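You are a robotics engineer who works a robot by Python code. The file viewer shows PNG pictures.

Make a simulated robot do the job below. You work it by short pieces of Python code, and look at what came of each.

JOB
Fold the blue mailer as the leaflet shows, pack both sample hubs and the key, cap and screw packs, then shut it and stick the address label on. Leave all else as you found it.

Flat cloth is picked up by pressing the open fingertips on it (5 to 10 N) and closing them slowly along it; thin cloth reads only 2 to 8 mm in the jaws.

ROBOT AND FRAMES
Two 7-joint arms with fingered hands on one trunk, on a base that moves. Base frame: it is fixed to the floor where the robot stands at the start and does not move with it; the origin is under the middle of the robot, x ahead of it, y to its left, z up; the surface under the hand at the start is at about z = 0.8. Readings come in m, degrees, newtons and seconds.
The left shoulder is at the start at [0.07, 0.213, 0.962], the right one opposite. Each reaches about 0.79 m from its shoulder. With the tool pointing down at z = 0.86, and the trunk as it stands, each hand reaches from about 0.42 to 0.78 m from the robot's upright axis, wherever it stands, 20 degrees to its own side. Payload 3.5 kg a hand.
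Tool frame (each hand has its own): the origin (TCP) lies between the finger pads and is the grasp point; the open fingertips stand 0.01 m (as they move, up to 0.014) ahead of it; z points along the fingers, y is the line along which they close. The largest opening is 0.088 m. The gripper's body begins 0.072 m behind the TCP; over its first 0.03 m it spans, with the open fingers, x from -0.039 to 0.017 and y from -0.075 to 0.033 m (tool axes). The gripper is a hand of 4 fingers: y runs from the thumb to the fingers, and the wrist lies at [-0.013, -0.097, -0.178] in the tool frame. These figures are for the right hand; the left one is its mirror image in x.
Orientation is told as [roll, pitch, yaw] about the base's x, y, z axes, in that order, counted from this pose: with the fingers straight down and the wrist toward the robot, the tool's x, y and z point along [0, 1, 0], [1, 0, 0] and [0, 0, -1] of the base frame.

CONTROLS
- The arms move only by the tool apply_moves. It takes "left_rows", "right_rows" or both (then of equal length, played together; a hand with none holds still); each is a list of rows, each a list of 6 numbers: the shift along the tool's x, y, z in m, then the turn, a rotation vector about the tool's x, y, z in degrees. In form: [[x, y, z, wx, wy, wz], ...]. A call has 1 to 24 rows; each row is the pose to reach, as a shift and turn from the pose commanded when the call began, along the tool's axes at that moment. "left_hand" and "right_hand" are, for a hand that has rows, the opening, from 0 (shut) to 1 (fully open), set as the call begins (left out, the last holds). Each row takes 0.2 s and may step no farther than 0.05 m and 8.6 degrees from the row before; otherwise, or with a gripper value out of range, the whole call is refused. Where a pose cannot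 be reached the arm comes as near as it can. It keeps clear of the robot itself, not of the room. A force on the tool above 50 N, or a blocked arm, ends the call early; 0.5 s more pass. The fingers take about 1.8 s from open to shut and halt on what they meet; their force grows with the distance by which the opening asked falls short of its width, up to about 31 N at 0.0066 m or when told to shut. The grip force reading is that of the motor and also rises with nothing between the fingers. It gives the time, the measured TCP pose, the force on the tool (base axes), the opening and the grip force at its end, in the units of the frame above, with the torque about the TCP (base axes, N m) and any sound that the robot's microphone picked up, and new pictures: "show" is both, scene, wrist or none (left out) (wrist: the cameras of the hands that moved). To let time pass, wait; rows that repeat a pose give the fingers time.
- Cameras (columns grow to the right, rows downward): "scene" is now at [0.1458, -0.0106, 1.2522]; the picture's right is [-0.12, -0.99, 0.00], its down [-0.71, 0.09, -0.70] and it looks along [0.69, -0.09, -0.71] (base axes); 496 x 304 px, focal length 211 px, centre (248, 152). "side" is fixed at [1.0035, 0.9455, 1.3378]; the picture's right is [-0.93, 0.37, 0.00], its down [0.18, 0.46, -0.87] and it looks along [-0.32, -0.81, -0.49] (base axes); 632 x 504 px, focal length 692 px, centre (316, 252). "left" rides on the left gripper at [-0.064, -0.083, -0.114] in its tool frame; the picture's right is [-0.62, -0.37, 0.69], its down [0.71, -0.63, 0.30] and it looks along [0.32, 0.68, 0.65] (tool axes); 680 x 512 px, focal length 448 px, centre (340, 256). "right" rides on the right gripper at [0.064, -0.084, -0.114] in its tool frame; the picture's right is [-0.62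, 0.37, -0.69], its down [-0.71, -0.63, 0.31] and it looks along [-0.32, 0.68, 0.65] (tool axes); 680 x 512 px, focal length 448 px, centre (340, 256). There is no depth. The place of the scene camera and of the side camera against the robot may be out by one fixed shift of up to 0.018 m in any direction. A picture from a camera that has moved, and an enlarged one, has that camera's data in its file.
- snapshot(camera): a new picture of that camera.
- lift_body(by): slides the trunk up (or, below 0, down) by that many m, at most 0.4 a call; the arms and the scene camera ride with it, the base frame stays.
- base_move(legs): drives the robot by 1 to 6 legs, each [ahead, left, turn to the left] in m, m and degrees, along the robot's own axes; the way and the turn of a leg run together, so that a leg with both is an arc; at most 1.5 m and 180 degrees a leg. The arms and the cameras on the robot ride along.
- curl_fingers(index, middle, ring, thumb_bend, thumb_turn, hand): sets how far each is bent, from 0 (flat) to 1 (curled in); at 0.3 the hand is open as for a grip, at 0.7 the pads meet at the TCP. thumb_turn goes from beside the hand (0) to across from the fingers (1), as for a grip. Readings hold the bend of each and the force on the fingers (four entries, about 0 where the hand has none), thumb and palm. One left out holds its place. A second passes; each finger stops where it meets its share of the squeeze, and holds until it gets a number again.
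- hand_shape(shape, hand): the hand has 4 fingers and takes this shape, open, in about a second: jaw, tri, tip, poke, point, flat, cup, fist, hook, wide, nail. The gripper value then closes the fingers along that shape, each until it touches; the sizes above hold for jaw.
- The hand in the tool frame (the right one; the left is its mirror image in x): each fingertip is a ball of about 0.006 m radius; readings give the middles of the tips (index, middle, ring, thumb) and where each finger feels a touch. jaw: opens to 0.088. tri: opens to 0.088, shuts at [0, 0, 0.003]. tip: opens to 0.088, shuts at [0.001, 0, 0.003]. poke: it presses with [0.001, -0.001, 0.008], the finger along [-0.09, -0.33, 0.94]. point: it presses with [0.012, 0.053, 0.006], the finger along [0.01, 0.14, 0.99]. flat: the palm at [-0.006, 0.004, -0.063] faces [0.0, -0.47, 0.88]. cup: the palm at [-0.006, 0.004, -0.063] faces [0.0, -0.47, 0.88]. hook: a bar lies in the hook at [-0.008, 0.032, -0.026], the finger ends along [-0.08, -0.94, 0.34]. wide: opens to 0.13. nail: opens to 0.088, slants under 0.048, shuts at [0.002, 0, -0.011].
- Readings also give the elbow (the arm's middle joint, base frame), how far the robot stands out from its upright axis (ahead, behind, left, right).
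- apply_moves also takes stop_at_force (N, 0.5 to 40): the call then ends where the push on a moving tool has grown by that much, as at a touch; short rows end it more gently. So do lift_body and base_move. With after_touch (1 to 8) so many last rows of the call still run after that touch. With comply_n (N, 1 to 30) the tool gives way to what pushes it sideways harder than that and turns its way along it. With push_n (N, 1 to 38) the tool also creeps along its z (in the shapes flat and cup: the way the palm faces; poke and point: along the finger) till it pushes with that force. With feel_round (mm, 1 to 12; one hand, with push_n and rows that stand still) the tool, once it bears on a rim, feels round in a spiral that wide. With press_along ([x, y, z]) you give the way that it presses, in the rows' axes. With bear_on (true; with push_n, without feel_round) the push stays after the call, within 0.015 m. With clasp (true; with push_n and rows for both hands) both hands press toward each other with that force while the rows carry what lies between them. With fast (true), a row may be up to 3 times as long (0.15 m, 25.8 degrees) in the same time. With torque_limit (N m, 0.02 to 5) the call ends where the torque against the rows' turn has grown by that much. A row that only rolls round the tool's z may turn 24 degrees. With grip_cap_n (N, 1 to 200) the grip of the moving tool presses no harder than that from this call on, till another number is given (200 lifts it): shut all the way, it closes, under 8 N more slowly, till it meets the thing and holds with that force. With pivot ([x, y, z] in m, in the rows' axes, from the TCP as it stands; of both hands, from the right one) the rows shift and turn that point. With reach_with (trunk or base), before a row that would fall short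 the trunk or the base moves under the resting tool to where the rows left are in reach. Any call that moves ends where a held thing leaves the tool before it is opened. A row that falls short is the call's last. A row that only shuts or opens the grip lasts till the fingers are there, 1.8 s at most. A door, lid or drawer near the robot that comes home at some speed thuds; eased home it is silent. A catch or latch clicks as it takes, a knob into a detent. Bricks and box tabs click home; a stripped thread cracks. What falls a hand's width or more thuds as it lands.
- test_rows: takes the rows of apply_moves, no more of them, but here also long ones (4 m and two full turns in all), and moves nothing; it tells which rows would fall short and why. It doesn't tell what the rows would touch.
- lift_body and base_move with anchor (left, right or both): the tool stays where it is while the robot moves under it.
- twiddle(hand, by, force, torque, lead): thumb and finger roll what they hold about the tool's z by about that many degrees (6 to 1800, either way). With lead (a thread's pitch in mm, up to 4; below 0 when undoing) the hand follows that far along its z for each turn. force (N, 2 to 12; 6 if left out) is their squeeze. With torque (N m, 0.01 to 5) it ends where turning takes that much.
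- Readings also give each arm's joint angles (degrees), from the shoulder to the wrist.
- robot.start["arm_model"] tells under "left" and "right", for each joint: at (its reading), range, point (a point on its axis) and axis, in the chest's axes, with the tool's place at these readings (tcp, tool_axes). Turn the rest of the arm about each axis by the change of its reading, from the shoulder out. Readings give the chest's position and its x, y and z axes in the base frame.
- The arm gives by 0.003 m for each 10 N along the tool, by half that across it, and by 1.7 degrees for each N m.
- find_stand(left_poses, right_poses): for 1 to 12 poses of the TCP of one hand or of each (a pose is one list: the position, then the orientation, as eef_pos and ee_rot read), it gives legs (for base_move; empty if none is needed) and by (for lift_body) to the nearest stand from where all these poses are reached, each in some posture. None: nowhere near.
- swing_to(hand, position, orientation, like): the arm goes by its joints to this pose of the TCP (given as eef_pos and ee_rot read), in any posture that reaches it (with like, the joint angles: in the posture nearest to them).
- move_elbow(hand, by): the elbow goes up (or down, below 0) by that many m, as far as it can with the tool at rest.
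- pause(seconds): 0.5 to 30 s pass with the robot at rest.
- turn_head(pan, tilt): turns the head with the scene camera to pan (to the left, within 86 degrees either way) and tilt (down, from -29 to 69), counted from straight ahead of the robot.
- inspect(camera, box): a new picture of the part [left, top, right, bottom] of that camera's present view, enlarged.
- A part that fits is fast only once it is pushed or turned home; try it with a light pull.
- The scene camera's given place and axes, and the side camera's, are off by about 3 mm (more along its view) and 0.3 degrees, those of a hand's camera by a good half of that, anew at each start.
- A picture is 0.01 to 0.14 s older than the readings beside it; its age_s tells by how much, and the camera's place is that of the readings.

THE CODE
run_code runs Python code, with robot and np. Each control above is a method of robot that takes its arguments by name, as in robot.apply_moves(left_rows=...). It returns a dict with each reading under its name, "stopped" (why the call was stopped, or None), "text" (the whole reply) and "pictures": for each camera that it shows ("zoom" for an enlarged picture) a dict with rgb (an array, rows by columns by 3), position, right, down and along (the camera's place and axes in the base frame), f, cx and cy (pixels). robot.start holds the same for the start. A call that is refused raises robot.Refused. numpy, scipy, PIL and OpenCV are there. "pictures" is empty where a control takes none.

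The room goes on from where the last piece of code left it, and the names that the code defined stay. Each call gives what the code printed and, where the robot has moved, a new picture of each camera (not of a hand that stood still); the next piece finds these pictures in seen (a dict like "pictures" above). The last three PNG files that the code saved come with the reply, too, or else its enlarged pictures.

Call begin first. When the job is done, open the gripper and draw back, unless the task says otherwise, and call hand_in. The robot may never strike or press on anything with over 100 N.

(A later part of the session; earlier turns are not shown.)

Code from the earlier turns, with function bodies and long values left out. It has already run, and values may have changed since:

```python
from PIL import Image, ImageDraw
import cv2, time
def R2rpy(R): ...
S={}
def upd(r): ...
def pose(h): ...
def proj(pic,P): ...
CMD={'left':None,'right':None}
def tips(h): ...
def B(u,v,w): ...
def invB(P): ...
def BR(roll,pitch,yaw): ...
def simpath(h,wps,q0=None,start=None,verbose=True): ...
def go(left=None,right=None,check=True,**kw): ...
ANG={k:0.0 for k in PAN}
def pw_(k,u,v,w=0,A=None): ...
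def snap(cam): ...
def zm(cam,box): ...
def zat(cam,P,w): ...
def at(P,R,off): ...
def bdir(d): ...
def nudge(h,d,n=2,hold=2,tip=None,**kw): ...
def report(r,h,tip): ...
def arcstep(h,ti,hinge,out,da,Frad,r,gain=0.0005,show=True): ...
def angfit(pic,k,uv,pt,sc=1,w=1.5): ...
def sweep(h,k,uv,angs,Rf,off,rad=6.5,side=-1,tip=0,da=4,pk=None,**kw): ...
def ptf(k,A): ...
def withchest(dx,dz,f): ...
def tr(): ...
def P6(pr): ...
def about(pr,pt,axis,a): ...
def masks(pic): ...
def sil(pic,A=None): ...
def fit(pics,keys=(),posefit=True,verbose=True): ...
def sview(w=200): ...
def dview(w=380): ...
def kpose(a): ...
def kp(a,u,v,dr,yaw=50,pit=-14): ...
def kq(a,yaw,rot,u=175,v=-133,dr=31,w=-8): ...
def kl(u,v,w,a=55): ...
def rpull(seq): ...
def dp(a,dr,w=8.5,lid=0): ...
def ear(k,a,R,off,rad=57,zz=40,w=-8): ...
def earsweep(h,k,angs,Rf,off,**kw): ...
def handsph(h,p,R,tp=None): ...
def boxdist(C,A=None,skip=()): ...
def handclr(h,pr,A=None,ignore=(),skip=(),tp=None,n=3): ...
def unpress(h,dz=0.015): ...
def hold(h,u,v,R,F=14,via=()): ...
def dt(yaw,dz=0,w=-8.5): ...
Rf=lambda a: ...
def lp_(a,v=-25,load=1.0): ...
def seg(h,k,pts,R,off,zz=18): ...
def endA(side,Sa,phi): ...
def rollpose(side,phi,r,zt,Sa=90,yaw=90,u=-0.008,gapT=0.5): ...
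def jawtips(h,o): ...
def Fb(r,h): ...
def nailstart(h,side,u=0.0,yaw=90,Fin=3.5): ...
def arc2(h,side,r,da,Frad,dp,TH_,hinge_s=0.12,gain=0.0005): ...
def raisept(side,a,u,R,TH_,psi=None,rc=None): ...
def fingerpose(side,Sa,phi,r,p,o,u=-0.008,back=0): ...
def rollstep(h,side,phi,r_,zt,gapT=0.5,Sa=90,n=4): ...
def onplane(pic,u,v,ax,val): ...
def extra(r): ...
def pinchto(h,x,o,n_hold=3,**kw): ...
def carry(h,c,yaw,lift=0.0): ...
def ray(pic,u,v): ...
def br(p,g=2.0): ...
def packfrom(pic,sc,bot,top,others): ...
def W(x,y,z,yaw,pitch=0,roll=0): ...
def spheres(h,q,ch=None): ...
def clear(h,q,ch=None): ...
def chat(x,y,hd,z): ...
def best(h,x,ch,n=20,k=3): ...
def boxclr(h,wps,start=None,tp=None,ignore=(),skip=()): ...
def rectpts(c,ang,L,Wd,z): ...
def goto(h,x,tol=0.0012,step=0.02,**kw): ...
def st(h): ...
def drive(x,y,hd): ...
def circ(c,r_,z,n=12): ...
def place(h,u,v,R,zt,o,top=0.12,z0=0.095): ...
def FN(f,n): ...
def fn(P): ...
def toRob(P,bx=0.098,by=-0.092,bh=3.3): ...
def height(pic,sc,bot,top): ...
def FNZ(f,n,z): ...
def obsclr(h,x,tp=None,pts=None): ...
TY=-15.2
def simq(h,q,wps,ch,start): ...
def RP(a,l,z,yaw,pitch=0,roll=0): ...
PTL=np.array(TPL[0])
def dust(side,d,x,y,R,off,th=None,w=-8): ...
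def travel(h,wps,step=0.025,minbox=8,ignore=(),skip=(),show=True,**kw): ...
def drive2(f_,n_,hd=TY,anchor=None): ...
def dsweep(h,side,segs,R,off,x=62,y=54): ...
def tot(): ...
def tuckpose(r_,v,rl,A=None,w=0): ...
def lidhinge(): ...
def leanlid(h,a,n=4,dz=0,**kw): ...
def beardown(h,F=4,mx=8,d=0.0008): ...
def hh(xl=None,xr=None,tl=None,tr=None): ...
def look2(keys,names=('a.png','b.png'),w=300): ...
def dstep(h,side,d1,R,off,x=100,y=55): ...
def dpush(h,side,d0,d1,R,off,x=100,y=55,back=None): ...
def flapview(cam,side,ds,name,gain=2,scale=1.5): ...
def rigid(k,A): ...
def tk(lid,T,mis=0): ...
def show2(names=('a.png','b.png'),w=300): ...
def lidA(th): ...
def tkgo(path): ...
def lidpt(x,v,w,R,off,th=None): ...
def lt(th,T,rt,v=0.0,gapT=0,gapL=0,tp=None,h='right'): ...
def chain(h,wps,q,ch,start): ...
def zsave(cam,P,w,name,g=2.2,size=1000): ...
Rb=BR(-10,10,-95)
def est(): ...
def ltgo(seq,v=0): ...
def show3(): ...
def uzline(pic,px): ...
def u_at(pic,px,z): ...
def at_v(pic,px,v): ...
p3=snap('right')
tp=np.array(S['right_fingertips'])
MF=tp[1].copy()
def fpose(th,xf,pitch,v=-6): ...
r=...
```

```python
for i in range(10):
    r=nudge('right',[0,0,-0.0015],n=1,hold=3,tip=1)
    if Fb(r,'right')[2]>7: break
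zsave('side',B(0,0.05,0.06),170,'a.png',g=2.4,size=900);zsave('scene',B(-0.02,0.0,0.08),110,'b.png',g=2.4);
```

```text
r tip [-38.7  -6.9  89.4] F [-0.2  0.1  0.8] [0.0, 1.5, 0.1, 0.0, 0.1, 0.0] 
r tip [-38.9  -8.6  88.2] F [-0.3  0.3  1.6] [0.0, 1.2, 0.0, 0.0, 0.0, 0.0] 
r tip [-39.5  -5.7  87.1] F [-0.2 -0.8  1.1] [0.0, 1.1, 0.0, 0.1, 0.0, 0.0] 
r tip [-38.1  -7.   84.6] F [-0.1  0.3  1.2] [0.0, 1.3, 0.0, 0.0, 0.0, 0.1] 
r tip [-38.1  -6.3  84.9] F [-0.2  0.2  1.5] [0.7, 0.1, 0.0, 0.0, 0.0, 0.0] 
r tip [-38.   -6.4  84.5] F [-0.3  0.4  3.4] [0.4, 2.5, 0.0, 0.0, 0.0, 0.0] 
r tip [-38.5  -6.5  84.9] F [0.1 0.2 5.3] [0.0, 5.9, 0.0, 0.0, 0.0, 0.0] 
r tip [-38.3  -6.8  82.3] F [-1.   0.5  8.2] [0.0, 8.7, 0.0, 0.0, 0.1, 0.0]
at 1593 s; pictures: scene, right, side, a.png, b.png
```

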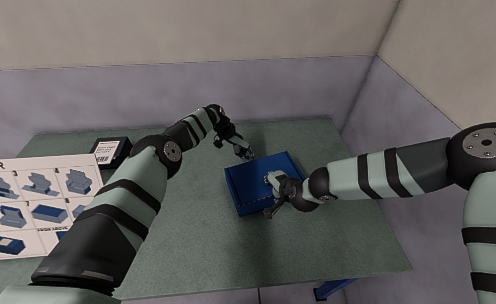

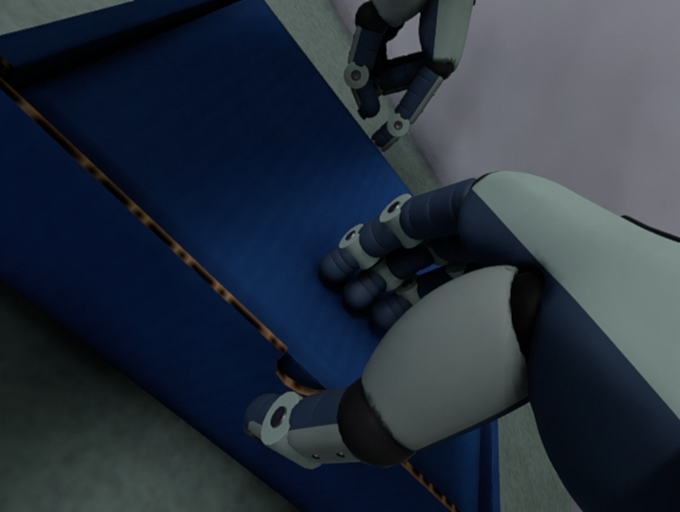

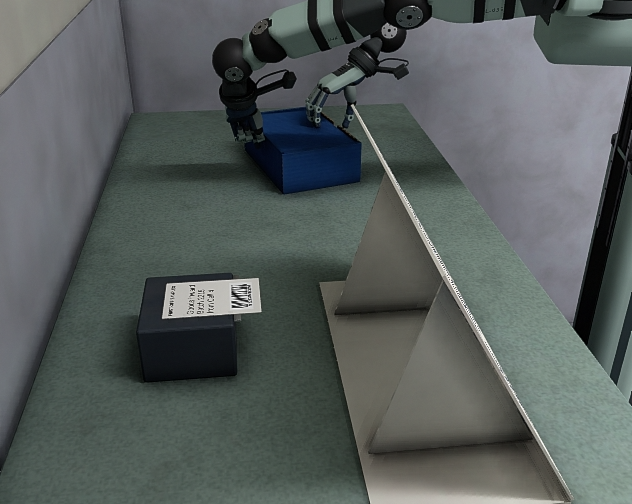

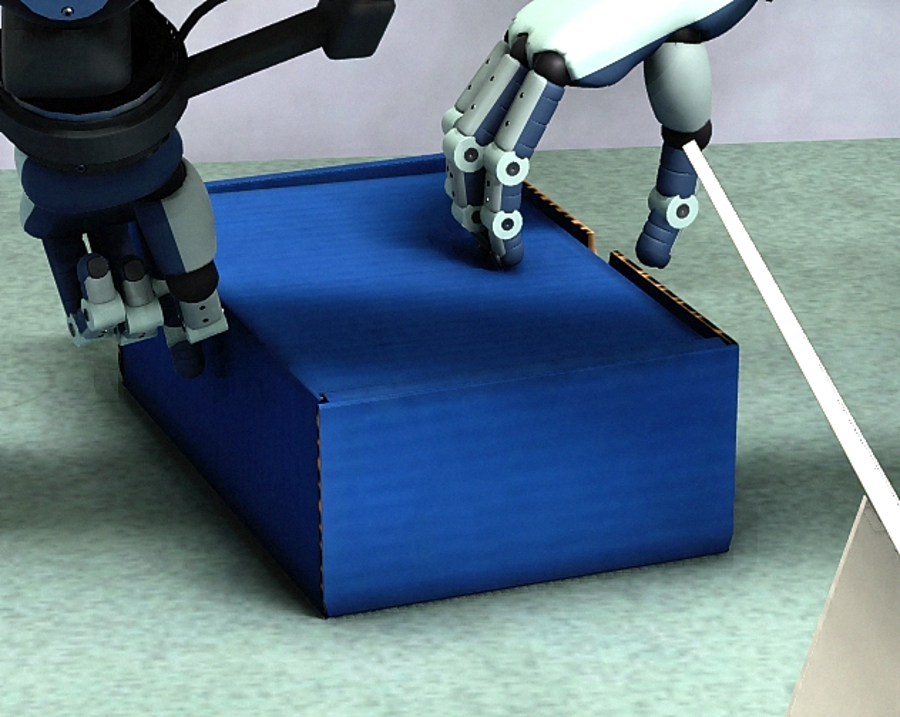

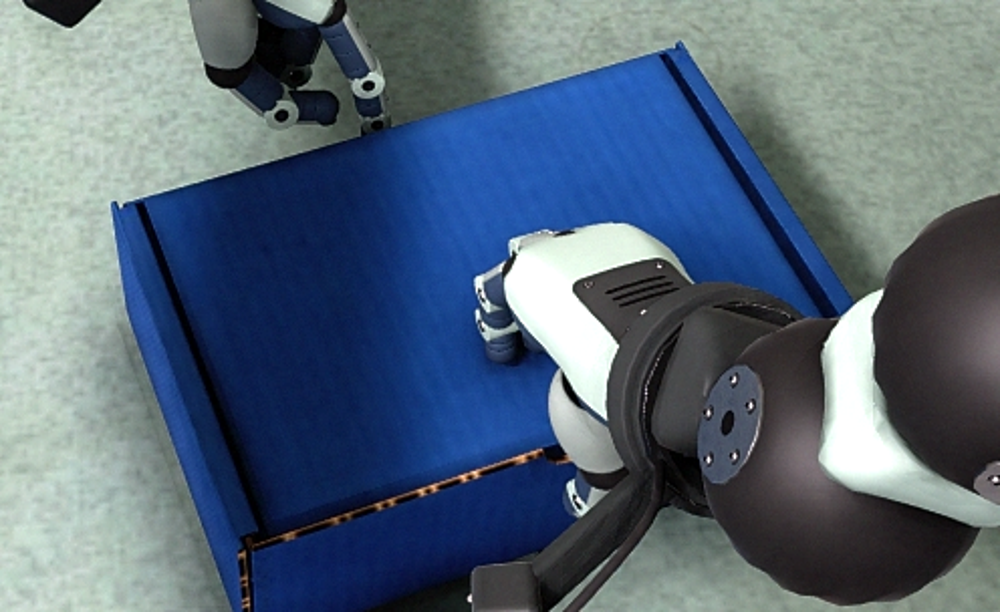

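```python
r=nudge('right',[0,0,0.012],n=6,hold=2,tip=1)
ANG['lid']=lidA(91);ANG['T']=90
travel('right',[(pose('right')[0]+bdir([0,-0.02,0.06]),BR(0,-5,0)),(B(-0.03,-0.17,0.2),BR(10,0,30))],minbox=2)
travel('left',[at(B(0.1,0.02,0.12),Rb,PTL),(B(0.02,0.19,0.2),BR(-15,0,-50))],minbox=2)
pa=zsave('side',B(0,0.05,0.06),170,'a.png',g=2.4,size=900)
r=upd(robot.pause(seconds=20))
pb_=zsave('side',B(0,0.05,0.06),170,'b.png',g=2.4,size=900);zsave('scene',B(-0.0,0.0,0.07),110,'c.png',g=2.4);
```

```text
r tip [-38.7  -7.3  91. ] F [ 0.2 -0.1 -0.5] [0.1, 0.0, 0.0, 0.0, 0.1, 0.0] 
r [ 0.518 -0.441  1.   ] [10.4, -0.5, 29.3] q [114.  23.  38.  64.   8. -47. -68.] {'rwall': 0.14, 'bwall': 0.337, 'leaf': 0.608, 'table': 0.244} gap 0.0485
l [ 0.584 -0.072  0.997] [-15.6, 0.6, -50.5] q [135.  59.  37. 114.  30.  -7. -51.] {'rwall': 0.659, 'bwall': 0.368, 'leaf': 0.145, 'table': 0.239} gap 0.0
at 1621 s; pictures: scene, right, left, side, a.png, b.png, c.png
```

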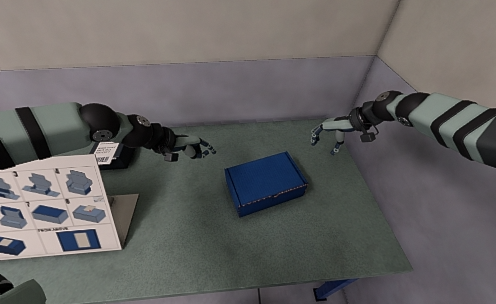

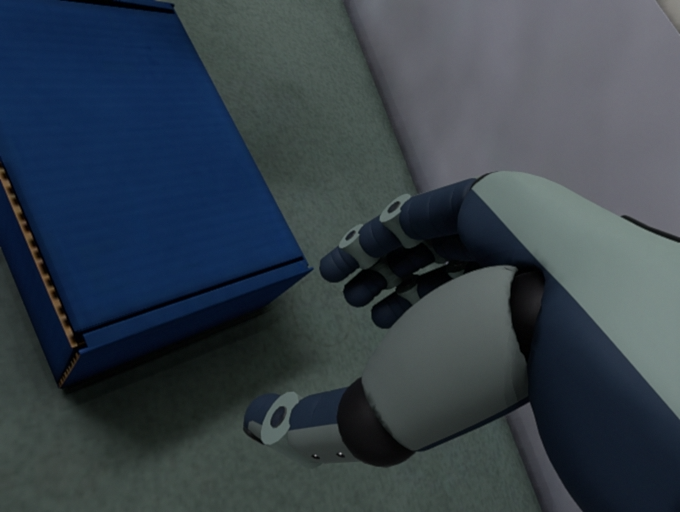

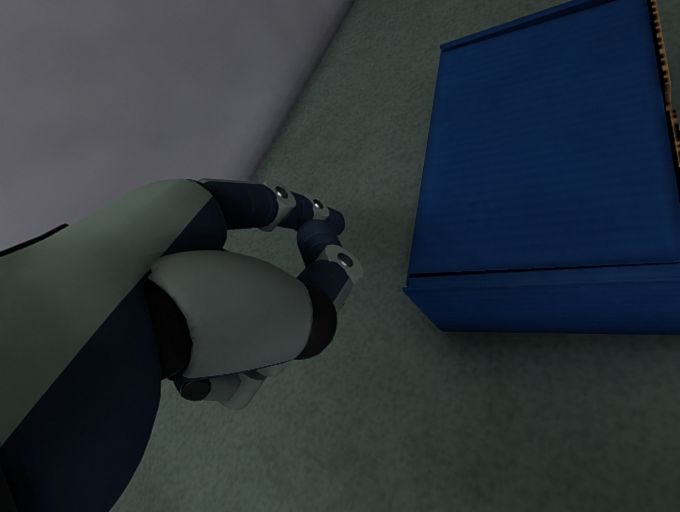

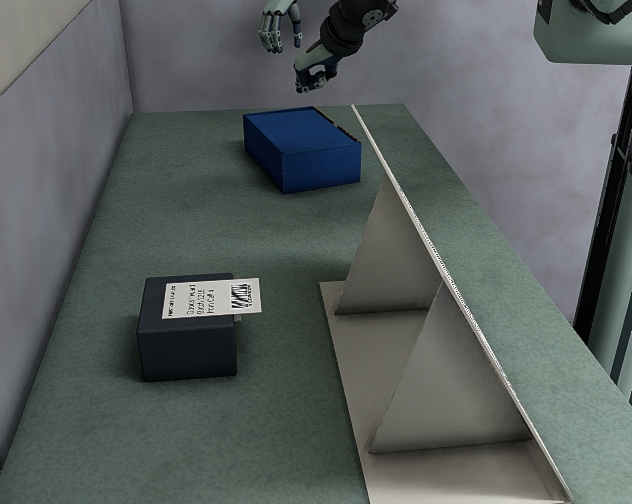

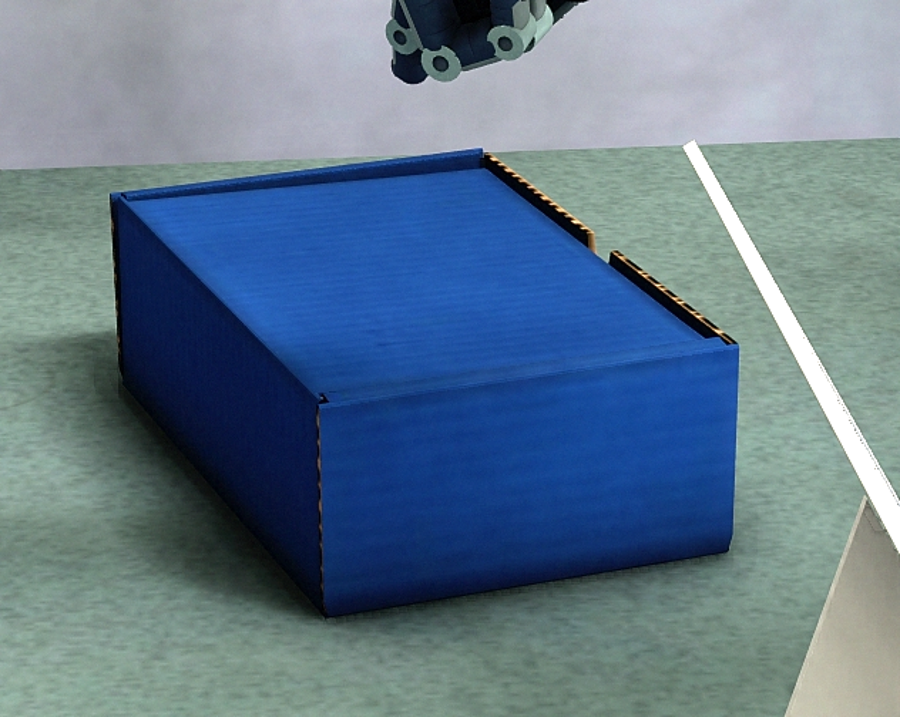

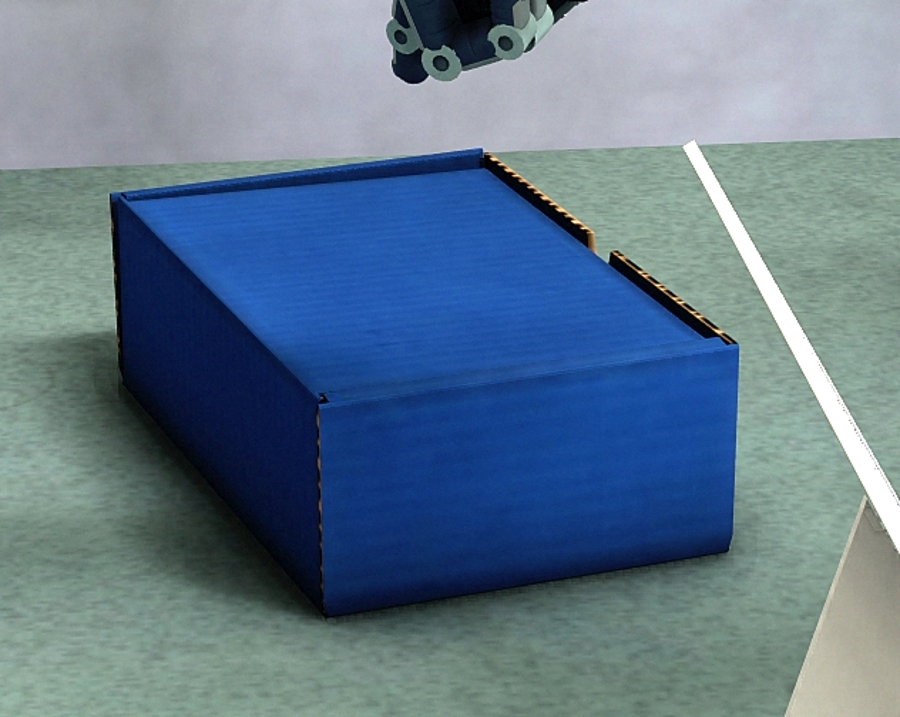

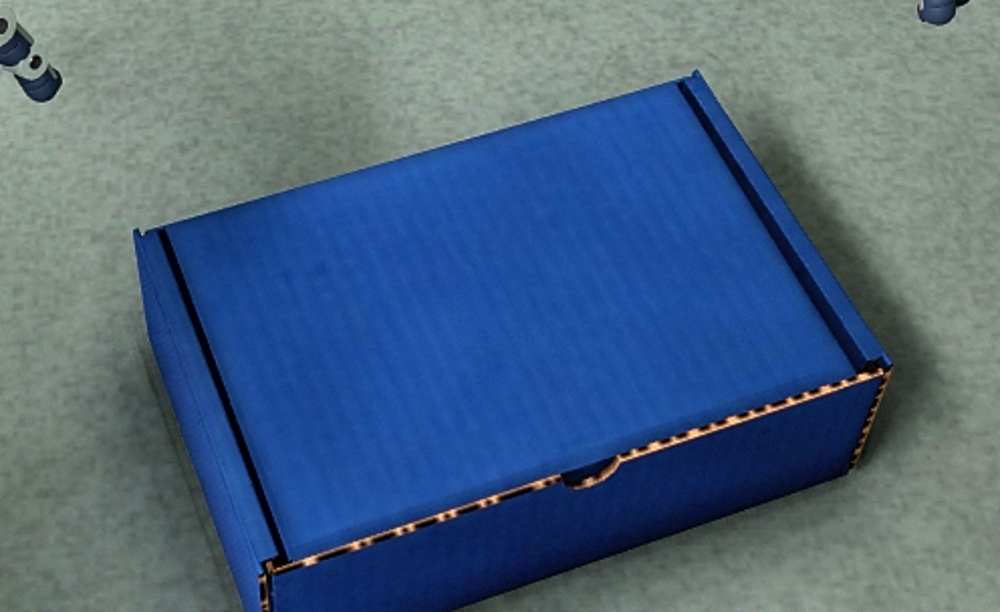

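```python
r=upd(robot.turn_head(pan=62,tilt=35))
Lc=FNZ(0.50,0.56,0.93) if True else None
p=snap('scene');print(proj(p,Lc))
zsave('scene',FNZ(0.50,0.56,0.93),250,'a.png',g=1.2,size=1100);
zsave('scene',FNZ(0.465,0.45,0.865),100,'b.png',g=1.2,size=1100);
zsave('side',FNZ(0.765,0.47,0.87),170,'c.png',g=1.0,size=1000);
```

```text
[223.7106 183.1236]
at 1623 s; pictures: scene, side, a.png, b.png, c.png
```

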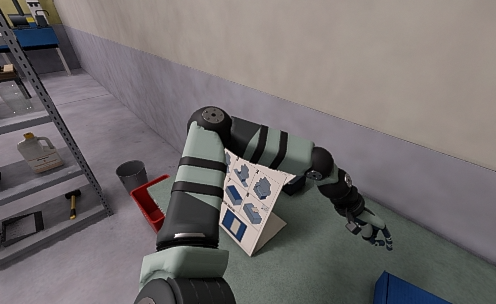

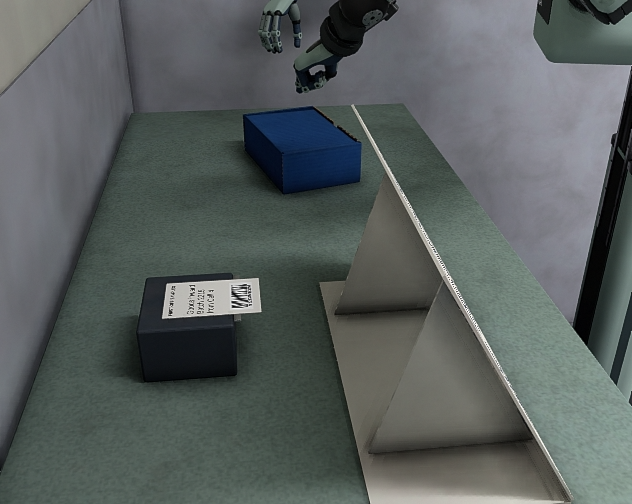

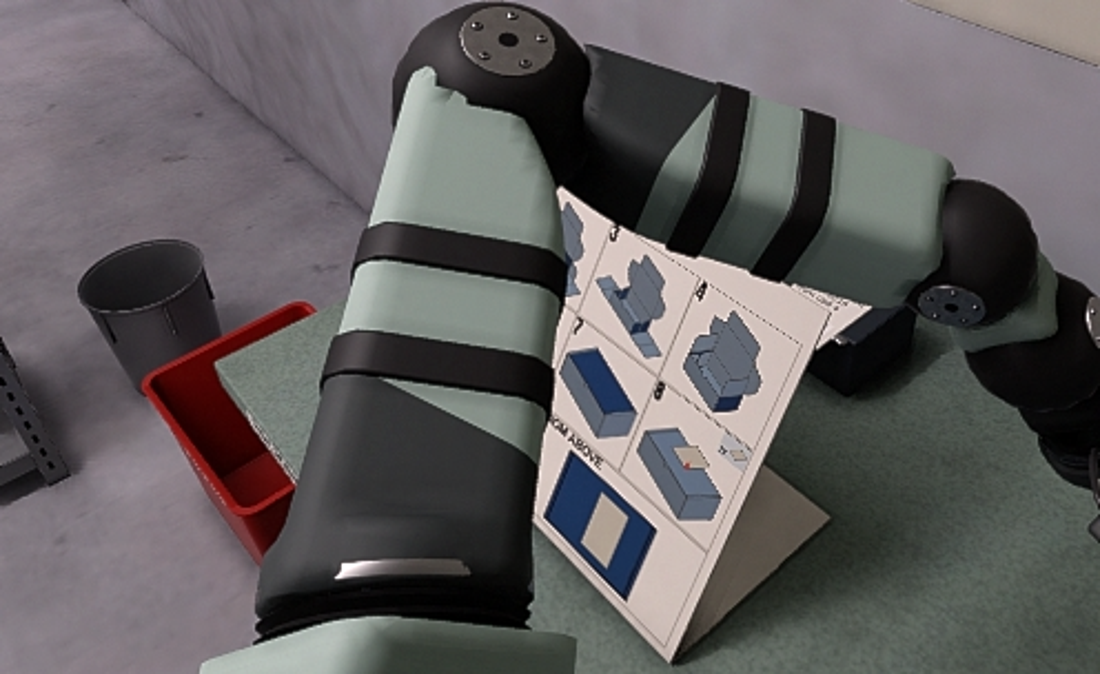

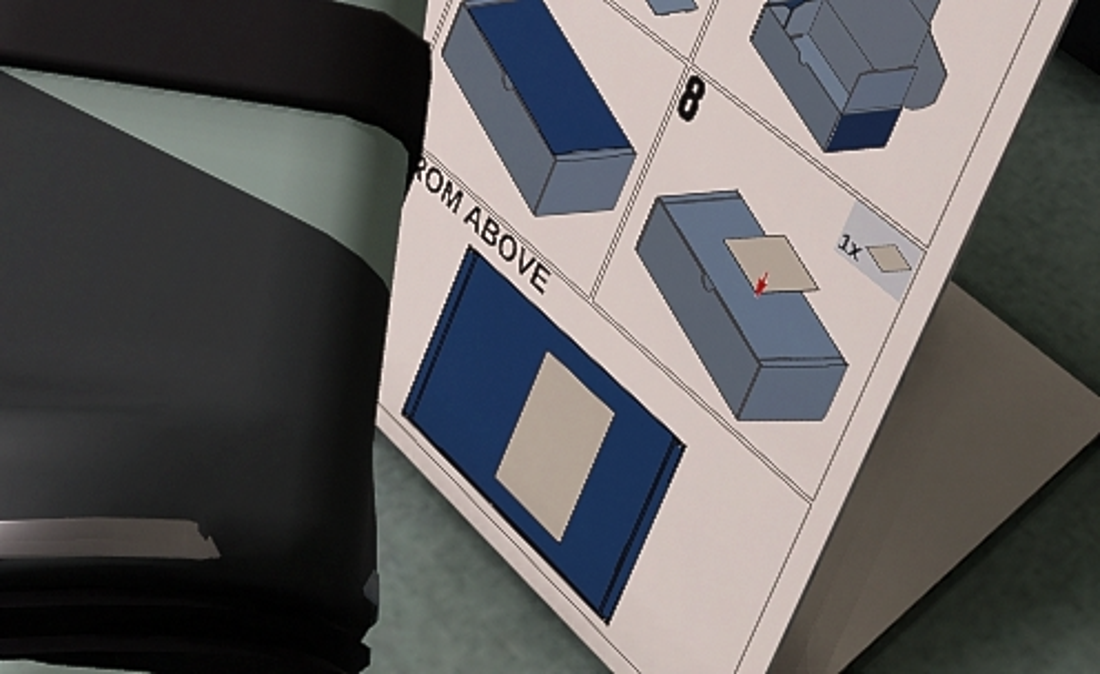

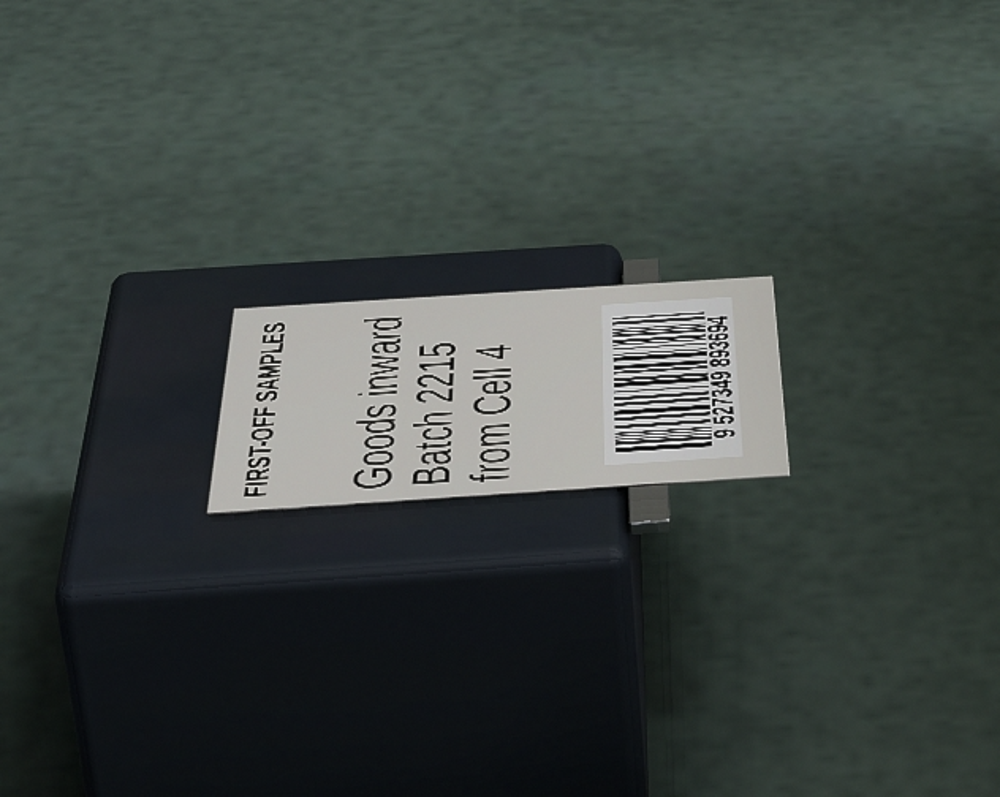

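```python
Hm=cv2.getPerspectiveTransform(np.float32([(470,246),(686,445),(608,624),(402,413)]),np.float32([(78,121.5),(78,-121.5),(-78,-121.5),(-78,121.5)]))
lc=cv2.perspectiveTransform(np.float32([[(547,351),(614,412),(561,543),(496,477)]]),Hm)[0];print(np.round(lc,1),lc.mean(0))
def palmup(psi,t=0):
    c,s=np.cos(np.radians(psi)),np.sin(np.radians(psi));ct,st_=np.cos(np.radians(t)),np.sin(np.radians(t))
    z=np.array([ct*c,ct*s,-st_]);y=np.array([-st_*c,-st_*s,-ct]);return np.c_[np.cross(y,z),y,z]
PL_=FNZ(0.718,0.47,0.873)
for al in (25,40):
  R=palmup(TY+90-al)
  for f_,n_,hd,z in [(0.2,0.2,0,1.2),(0.2,0.1,15,1.2),(0.15,0.15,25,1.2),(0.2,0.2,0,1.08),(0.2,0.1,15,1.08),(0.22,0.3,-15,1.15)]:
    o=best('right',(PL_,R),chat(*FN(f_,n_),hd,z),n=12,k=2)
    print(al,f_,n_,hd,z,[(round(float(a),3),round(m),round(float(cl['leaf']),3),np.round(q)) for a,m,cl,q in o])
```

```text
[[ 56.   18. ]
 [ 57.1 -56.4]
 [-57.4 -58.7]
 [-57.2  16.5]] [ -0.389  -20.1392]
25 0.2 0.2 0 1.2 [(0.059, 18, 0.059, array([ 36.,   7., 129.,  79.,  30.,  36.,  41.])), (0.059, 37, 0.059, array([ 53.,  14., 102.,  80.,  22.,  28.,  65.]))]
25 0.2 0.1 15 1.2 [(0.059, 37, 0.059, array([74., 14., 72., 75., 12., 27., 98.])), (0.059, 38, 0.059, array([71., 15., 78., 75., 13., 28., 94.]))]
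25 0.15 0.15 25 1.2 [(0.059, 56, 0.059, array([70., 40., 77., 88.,  8., 26., 91.])), (0.057, 55, 0.057, array([ 86.,  33.,  51.,  89.,  -1.,  25., 108.]))]
25 0.2 0.2 0 1.08 [(0.059, 40, 0.059, array([ 73.,  17., 100.,  92.,  39.,  30.,  91.])), (0.059, 27, 0.059, array([ 58.,  13., 120.,  91.,  48.,  38.,  77.]))]
25 0.2 0.1 15 1.08 [(0.059, 36, 0.059, array([ 66.,  18., 111.,  87.,  41.,  39.,  88.])), (0.059, 42, 0.059, array([ 85.,  19.,  84.,  88.,  32.,  30., 108.]))]
25 0.22 0.3 -15 1.15 [(0.059, 37, 0.059, array([ 54.,  14., 108.,  92.,  37.,  28.,  66.])), (0.059, 38, 0.059, array([66., 15., 91., 93., 28., 23., 77.]))]
40 0.2 0.2 0 1.2 [(0.034, 33, 0.034, array([ 49.,  10., 102.,  82.,  13.,  46.,  68.])), (0.034, 31, 0.034, array([ 44.,   8., 109.,  82.,  11.,  47.,  58.]))]
40 0.2 0.1 15 1.2 [(0.038, 33, 0.038, array([ 50.,  10., 106.,  75.,   8.,  49.,  69.])), (0.036, 34, 0.036, array([56., 11., 98., 74., 12., 48., 80.]))]
40 0.15 0.15 25 1.2 [(0.037, 31, 0.037, array([ 43.,  33., 116.,  90.,  12.,  48.,  72.])), (0.023, 54, 0.023, array([ 70.,  34.,  77.,  90.,  12.,  44., 105.]))]
40 0.2 0.2 0 1.08 [(0.038, 22, 0.038, array([ 51.,   6., 125.,  93.,  43.,  59.,  77.])), (0.034, 33, 0.034, array([ 64.,  10., 109.,  93.,  45.,  52.,  97.]))]
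40 0.2 0.1 15 1.08 [(0.038, 16, 0.038, array([ 48.,   6., 131.,  87.,  29.,  66.,  65.])), (0.038, 31, 0.038, array([ 61.,  11., 116.,  86.,  41.,  59.,  92.]))]
40 0.22 0.3 -15 1.15 [(0.037, 24, 0.037, array([ 36.,   6., 123.,  96.,  31.,  52.,  52.])), (0.03, 35, 0.03, array([62., 12., 93., 97., 26., 43., 84.]))]
at 1623 s; pictures: none, as the robot has not moved
```

```python
r=upd(robot.lift_body(by=0.06));CMD['left']=CMD['right']=None
xl=RP(0.43,0.17,1.19,-100);xr=RP(0.42,-0.2,1.12,50)
print(xl[0],R2rpy(xl[1]),xr[0],R2rpy(xr[1]))
simpath('left',[(pose('left')[0]+[0,0,0.1],pose('left')[1]),xl]);simpath('right',[xr]);print(hh(xl,xr))
```

```text
[ 0.4983 -0.0889  1.19  ] [   0.     0.  -129.4] [ 0.3079 -0.4063  1.12  ] [ 0.   0.  20.6]
left sim err 0.000 jointmargin 20 {'rwall': 0.597, 'bwall': 0.366, 'leaf': 0.189, 'table': 0.322} [ 150.   44.   39.  105.   31.  -58. -105.]
right sim err 0.000 jointmargin 9 {'rwall': 0.053, 'bwall': 0.362, 'leaf': 0.609, 'table': 0.309} [161.  54.  24. 128.  29. -19. -71.]
(281, 't0', 'f0')
at 1624 s; pictures: scene, right, left, side
```

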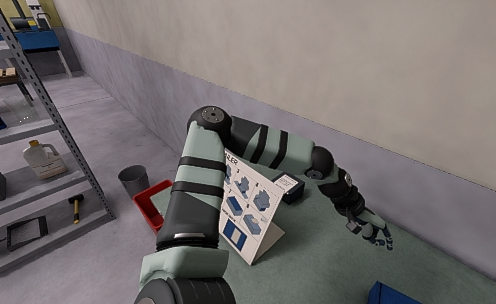

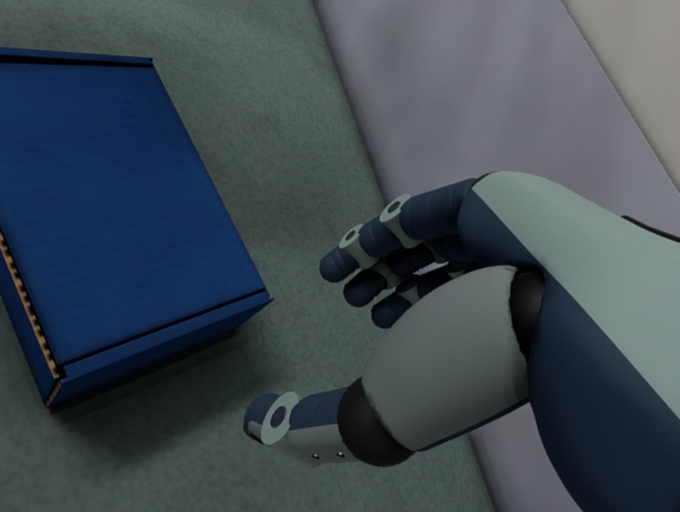

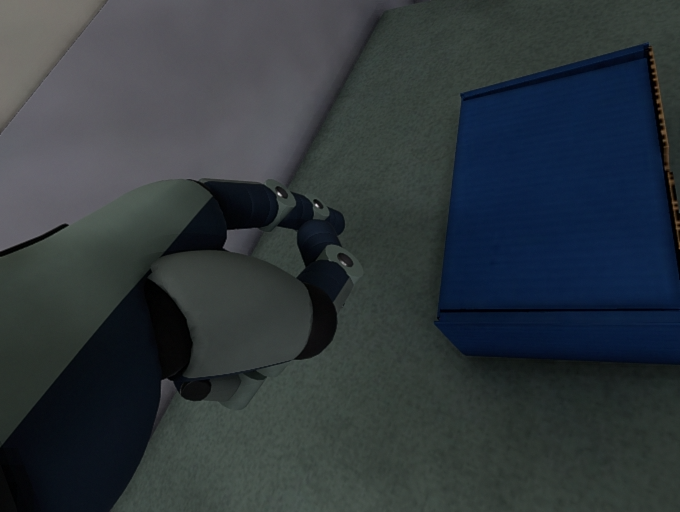

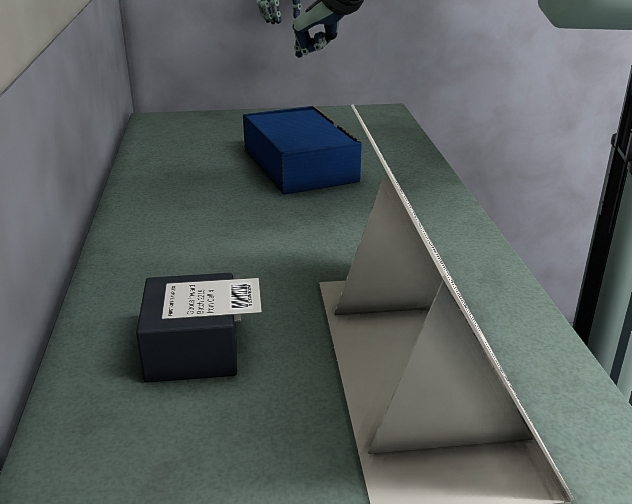

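```python
travel('left',[(pose('left')[0]+[0,0,0.1],pose('left')[1]),xl])
def baseclr(f_,n_,hd,z=None):
    bx,by,bh=S['robot x, y, heading'];x,y=FN(f_,n_);z=z or S['chest position'][2];w={}
    for (a,b) in [(t,0) for t in np.linspace(0,1,8)]+[(1,t) for t in np.linspace(0,1,8)]:
        ch=chat(bx+(x-bx)*a,by+(y-by)*a,bh+(hd-bh)*b,z)
        for h in('left','right'):
            for k,v in clear(h,S[h+'_joint angles'],ch).items(): w[h[0]+k]=min(w.get(h[0]+k,9),round(float(v),3))
    return w
c=baseclr(0.10,0.17,0);print(c)
if min(c.values())>0.05:
    r=drive2(0.10,0.17,0)
    r=upd(robot.turn_head(pan=22,tilt=52))
    pl=zsave('scene',FNZ(0.455,0.47,0.85),84,'a.png',g=1.2,size=1100);zsave('scene',FNZ(0.50,0.56,0.93),200,'b.png',g=1.2,size=1100)
```

```text
l [ 0.498 -0.084  1.191] [0.7, -0.3, -129.4] q [ 151.   43.   37.  105.   29.  -60. -107.] {'rwall': 0.601, 'bwall': 0.422, 'leaf': 0.299, 'table': 0.437} gap 0.0
{'lrwall': 0.601, 'lbwall': 0.367, 'lleaf': 0.143, 'ltable': 0.437, 'rrwall': 0.139, 'rbwall': 0.212, 'rleaf': 0.181, 'rtable': 0.303}
[0.145, 0.1411, 0.6] [0.1505, 0.1415, 1.2463] [] None
at 1633 s; pictures: scene, right, left, side, a.png, b.png
```

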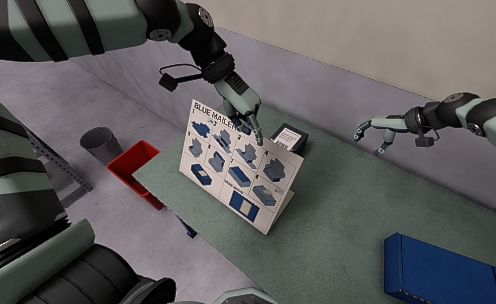

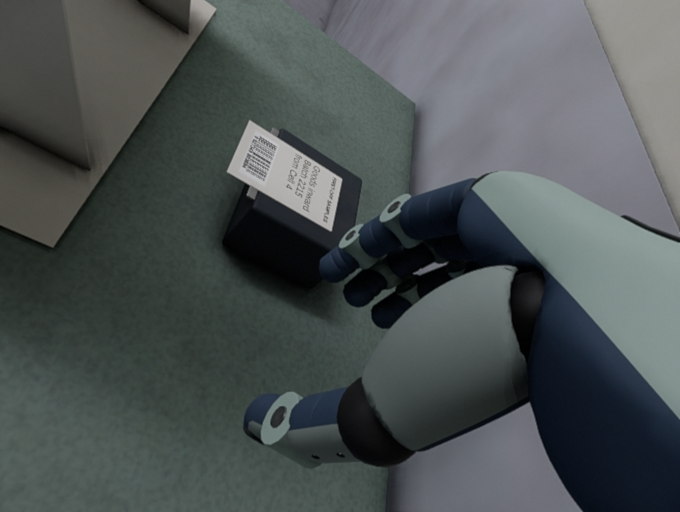

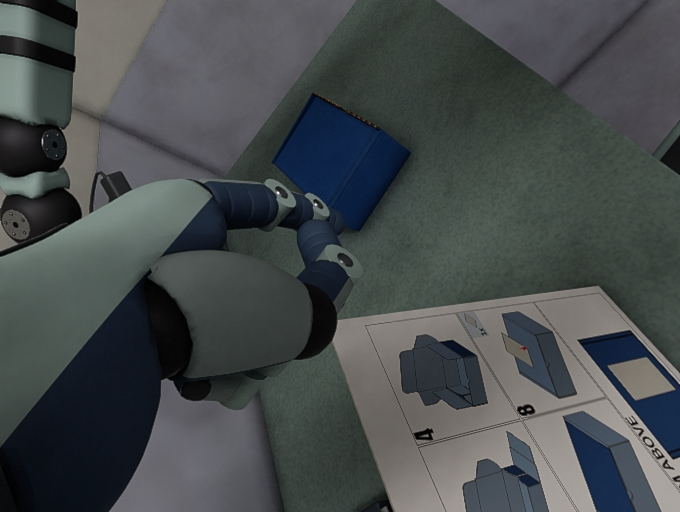

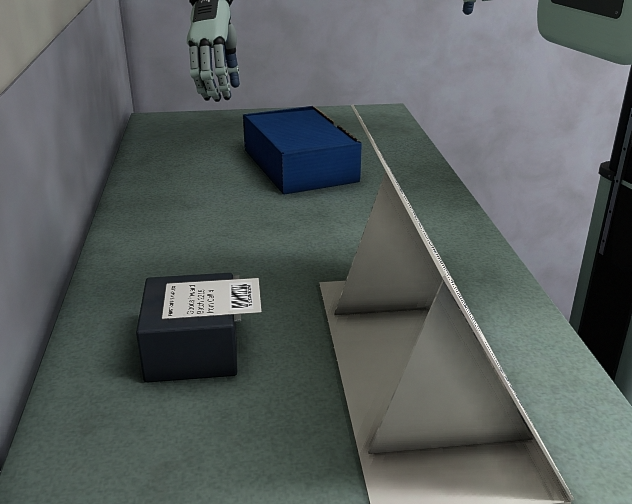

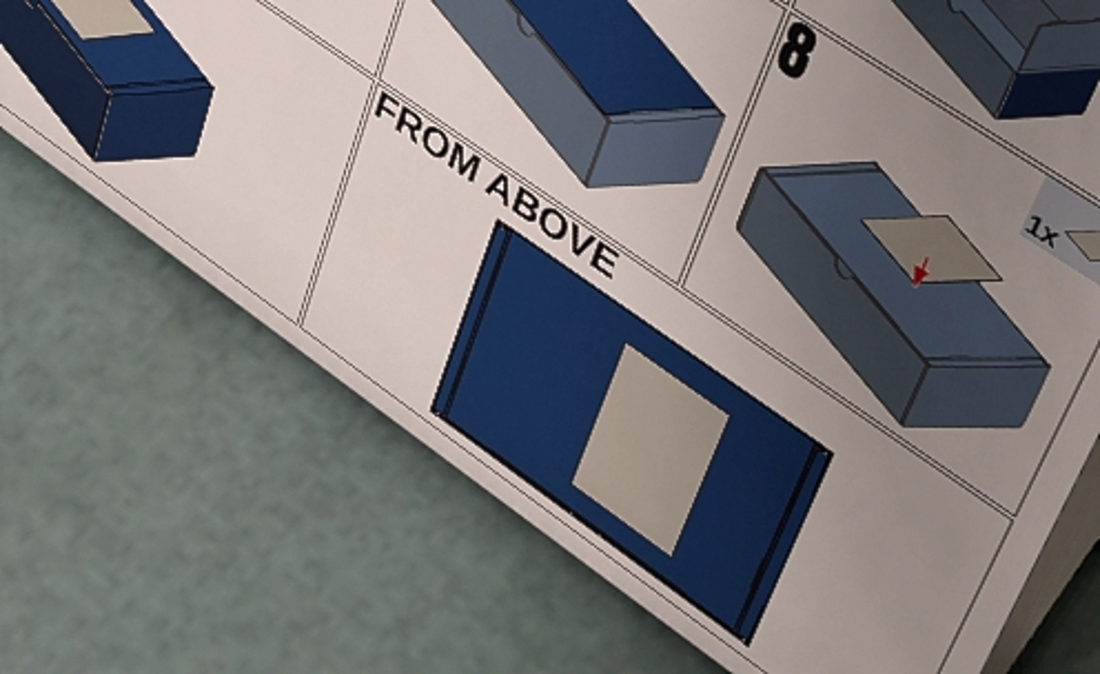

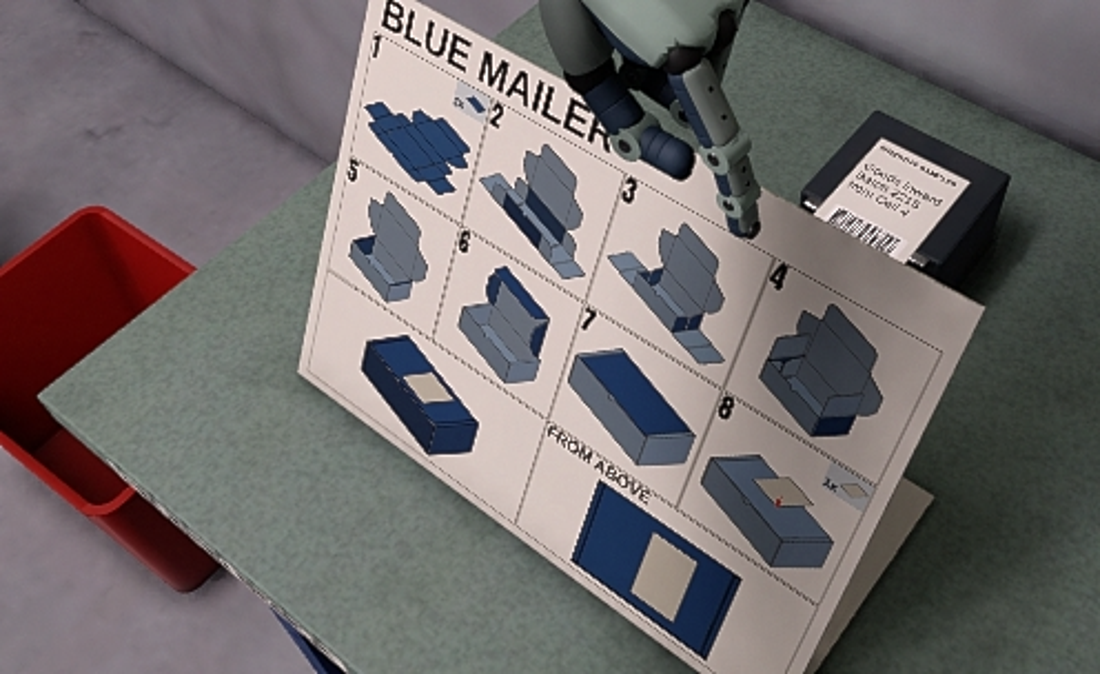

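```python
src=np.float32([(499,221),(832,454),(748,643),(431,409)])
Hm=cv2.getPerspectiveTransform(src,np.float32([(78.5,121.5),(78.5,-121.5),(-78.5,-121.5),(-78.5,121.5)]))
lc=cv2.perspectiveTransform(np.float32([[(626,343),(730,414),(672,557),(572,484)]]),Hm)[0];print(np.round(lc,1),lc.mean(0))
def rectleaf(pic,n0,n1,s0,s1,name,sc=3.0,g=1.3):
    O=FNZ(0.43,0,0.8);e=FNZ(0.581,0,1.066)-O;e/=np.linalg.norm(e);en=FNZ(0,1,0)-FNZ(0,0,0)
    N,Sg=np.meshgrid(np.arange(n1,n0,-0.001/sc),np.arange(s1,s0,-0.001/sc));P=O+N[...,None]*en+Sg[...,None]*e
    uv=proj(pic,P.reshape(-1,3)).reshape(N.shape+(2,)).astype(np.float32)
    im=cv2.remap(pic['rgb'],uv[...,0]-0.5,uv[...,1]-0.5,cv2.INTER_CUBIC);im=np.clip(im*float(g),0,255).astype(np.uint8);Image.fromarray(im).save(name);return im
im=rectleaf(pl,0.37,0.55,0.0,0.115,'a.png',sc=6)
p2=zat('scene',FNZ(0.455,0.67,0.85),70);rectleaf(p2,0.59,0.77,0.0,0.115,'b.png',sc=6)
p3=zm('left',[480,290,680,440]);rectleaf(p3,0.34,0.52,0.0,0.19,'c.png',sc=4.5,g=2.0);
```

```text
[[ 57.6  18.2]
 [ 59.  -57. ]
 [-58.9 -58.3]
 [-59.1  17.2]] [ -0.3671 -19.9499]
at 1633 s; pictures: a.png, b.png, c.png
```

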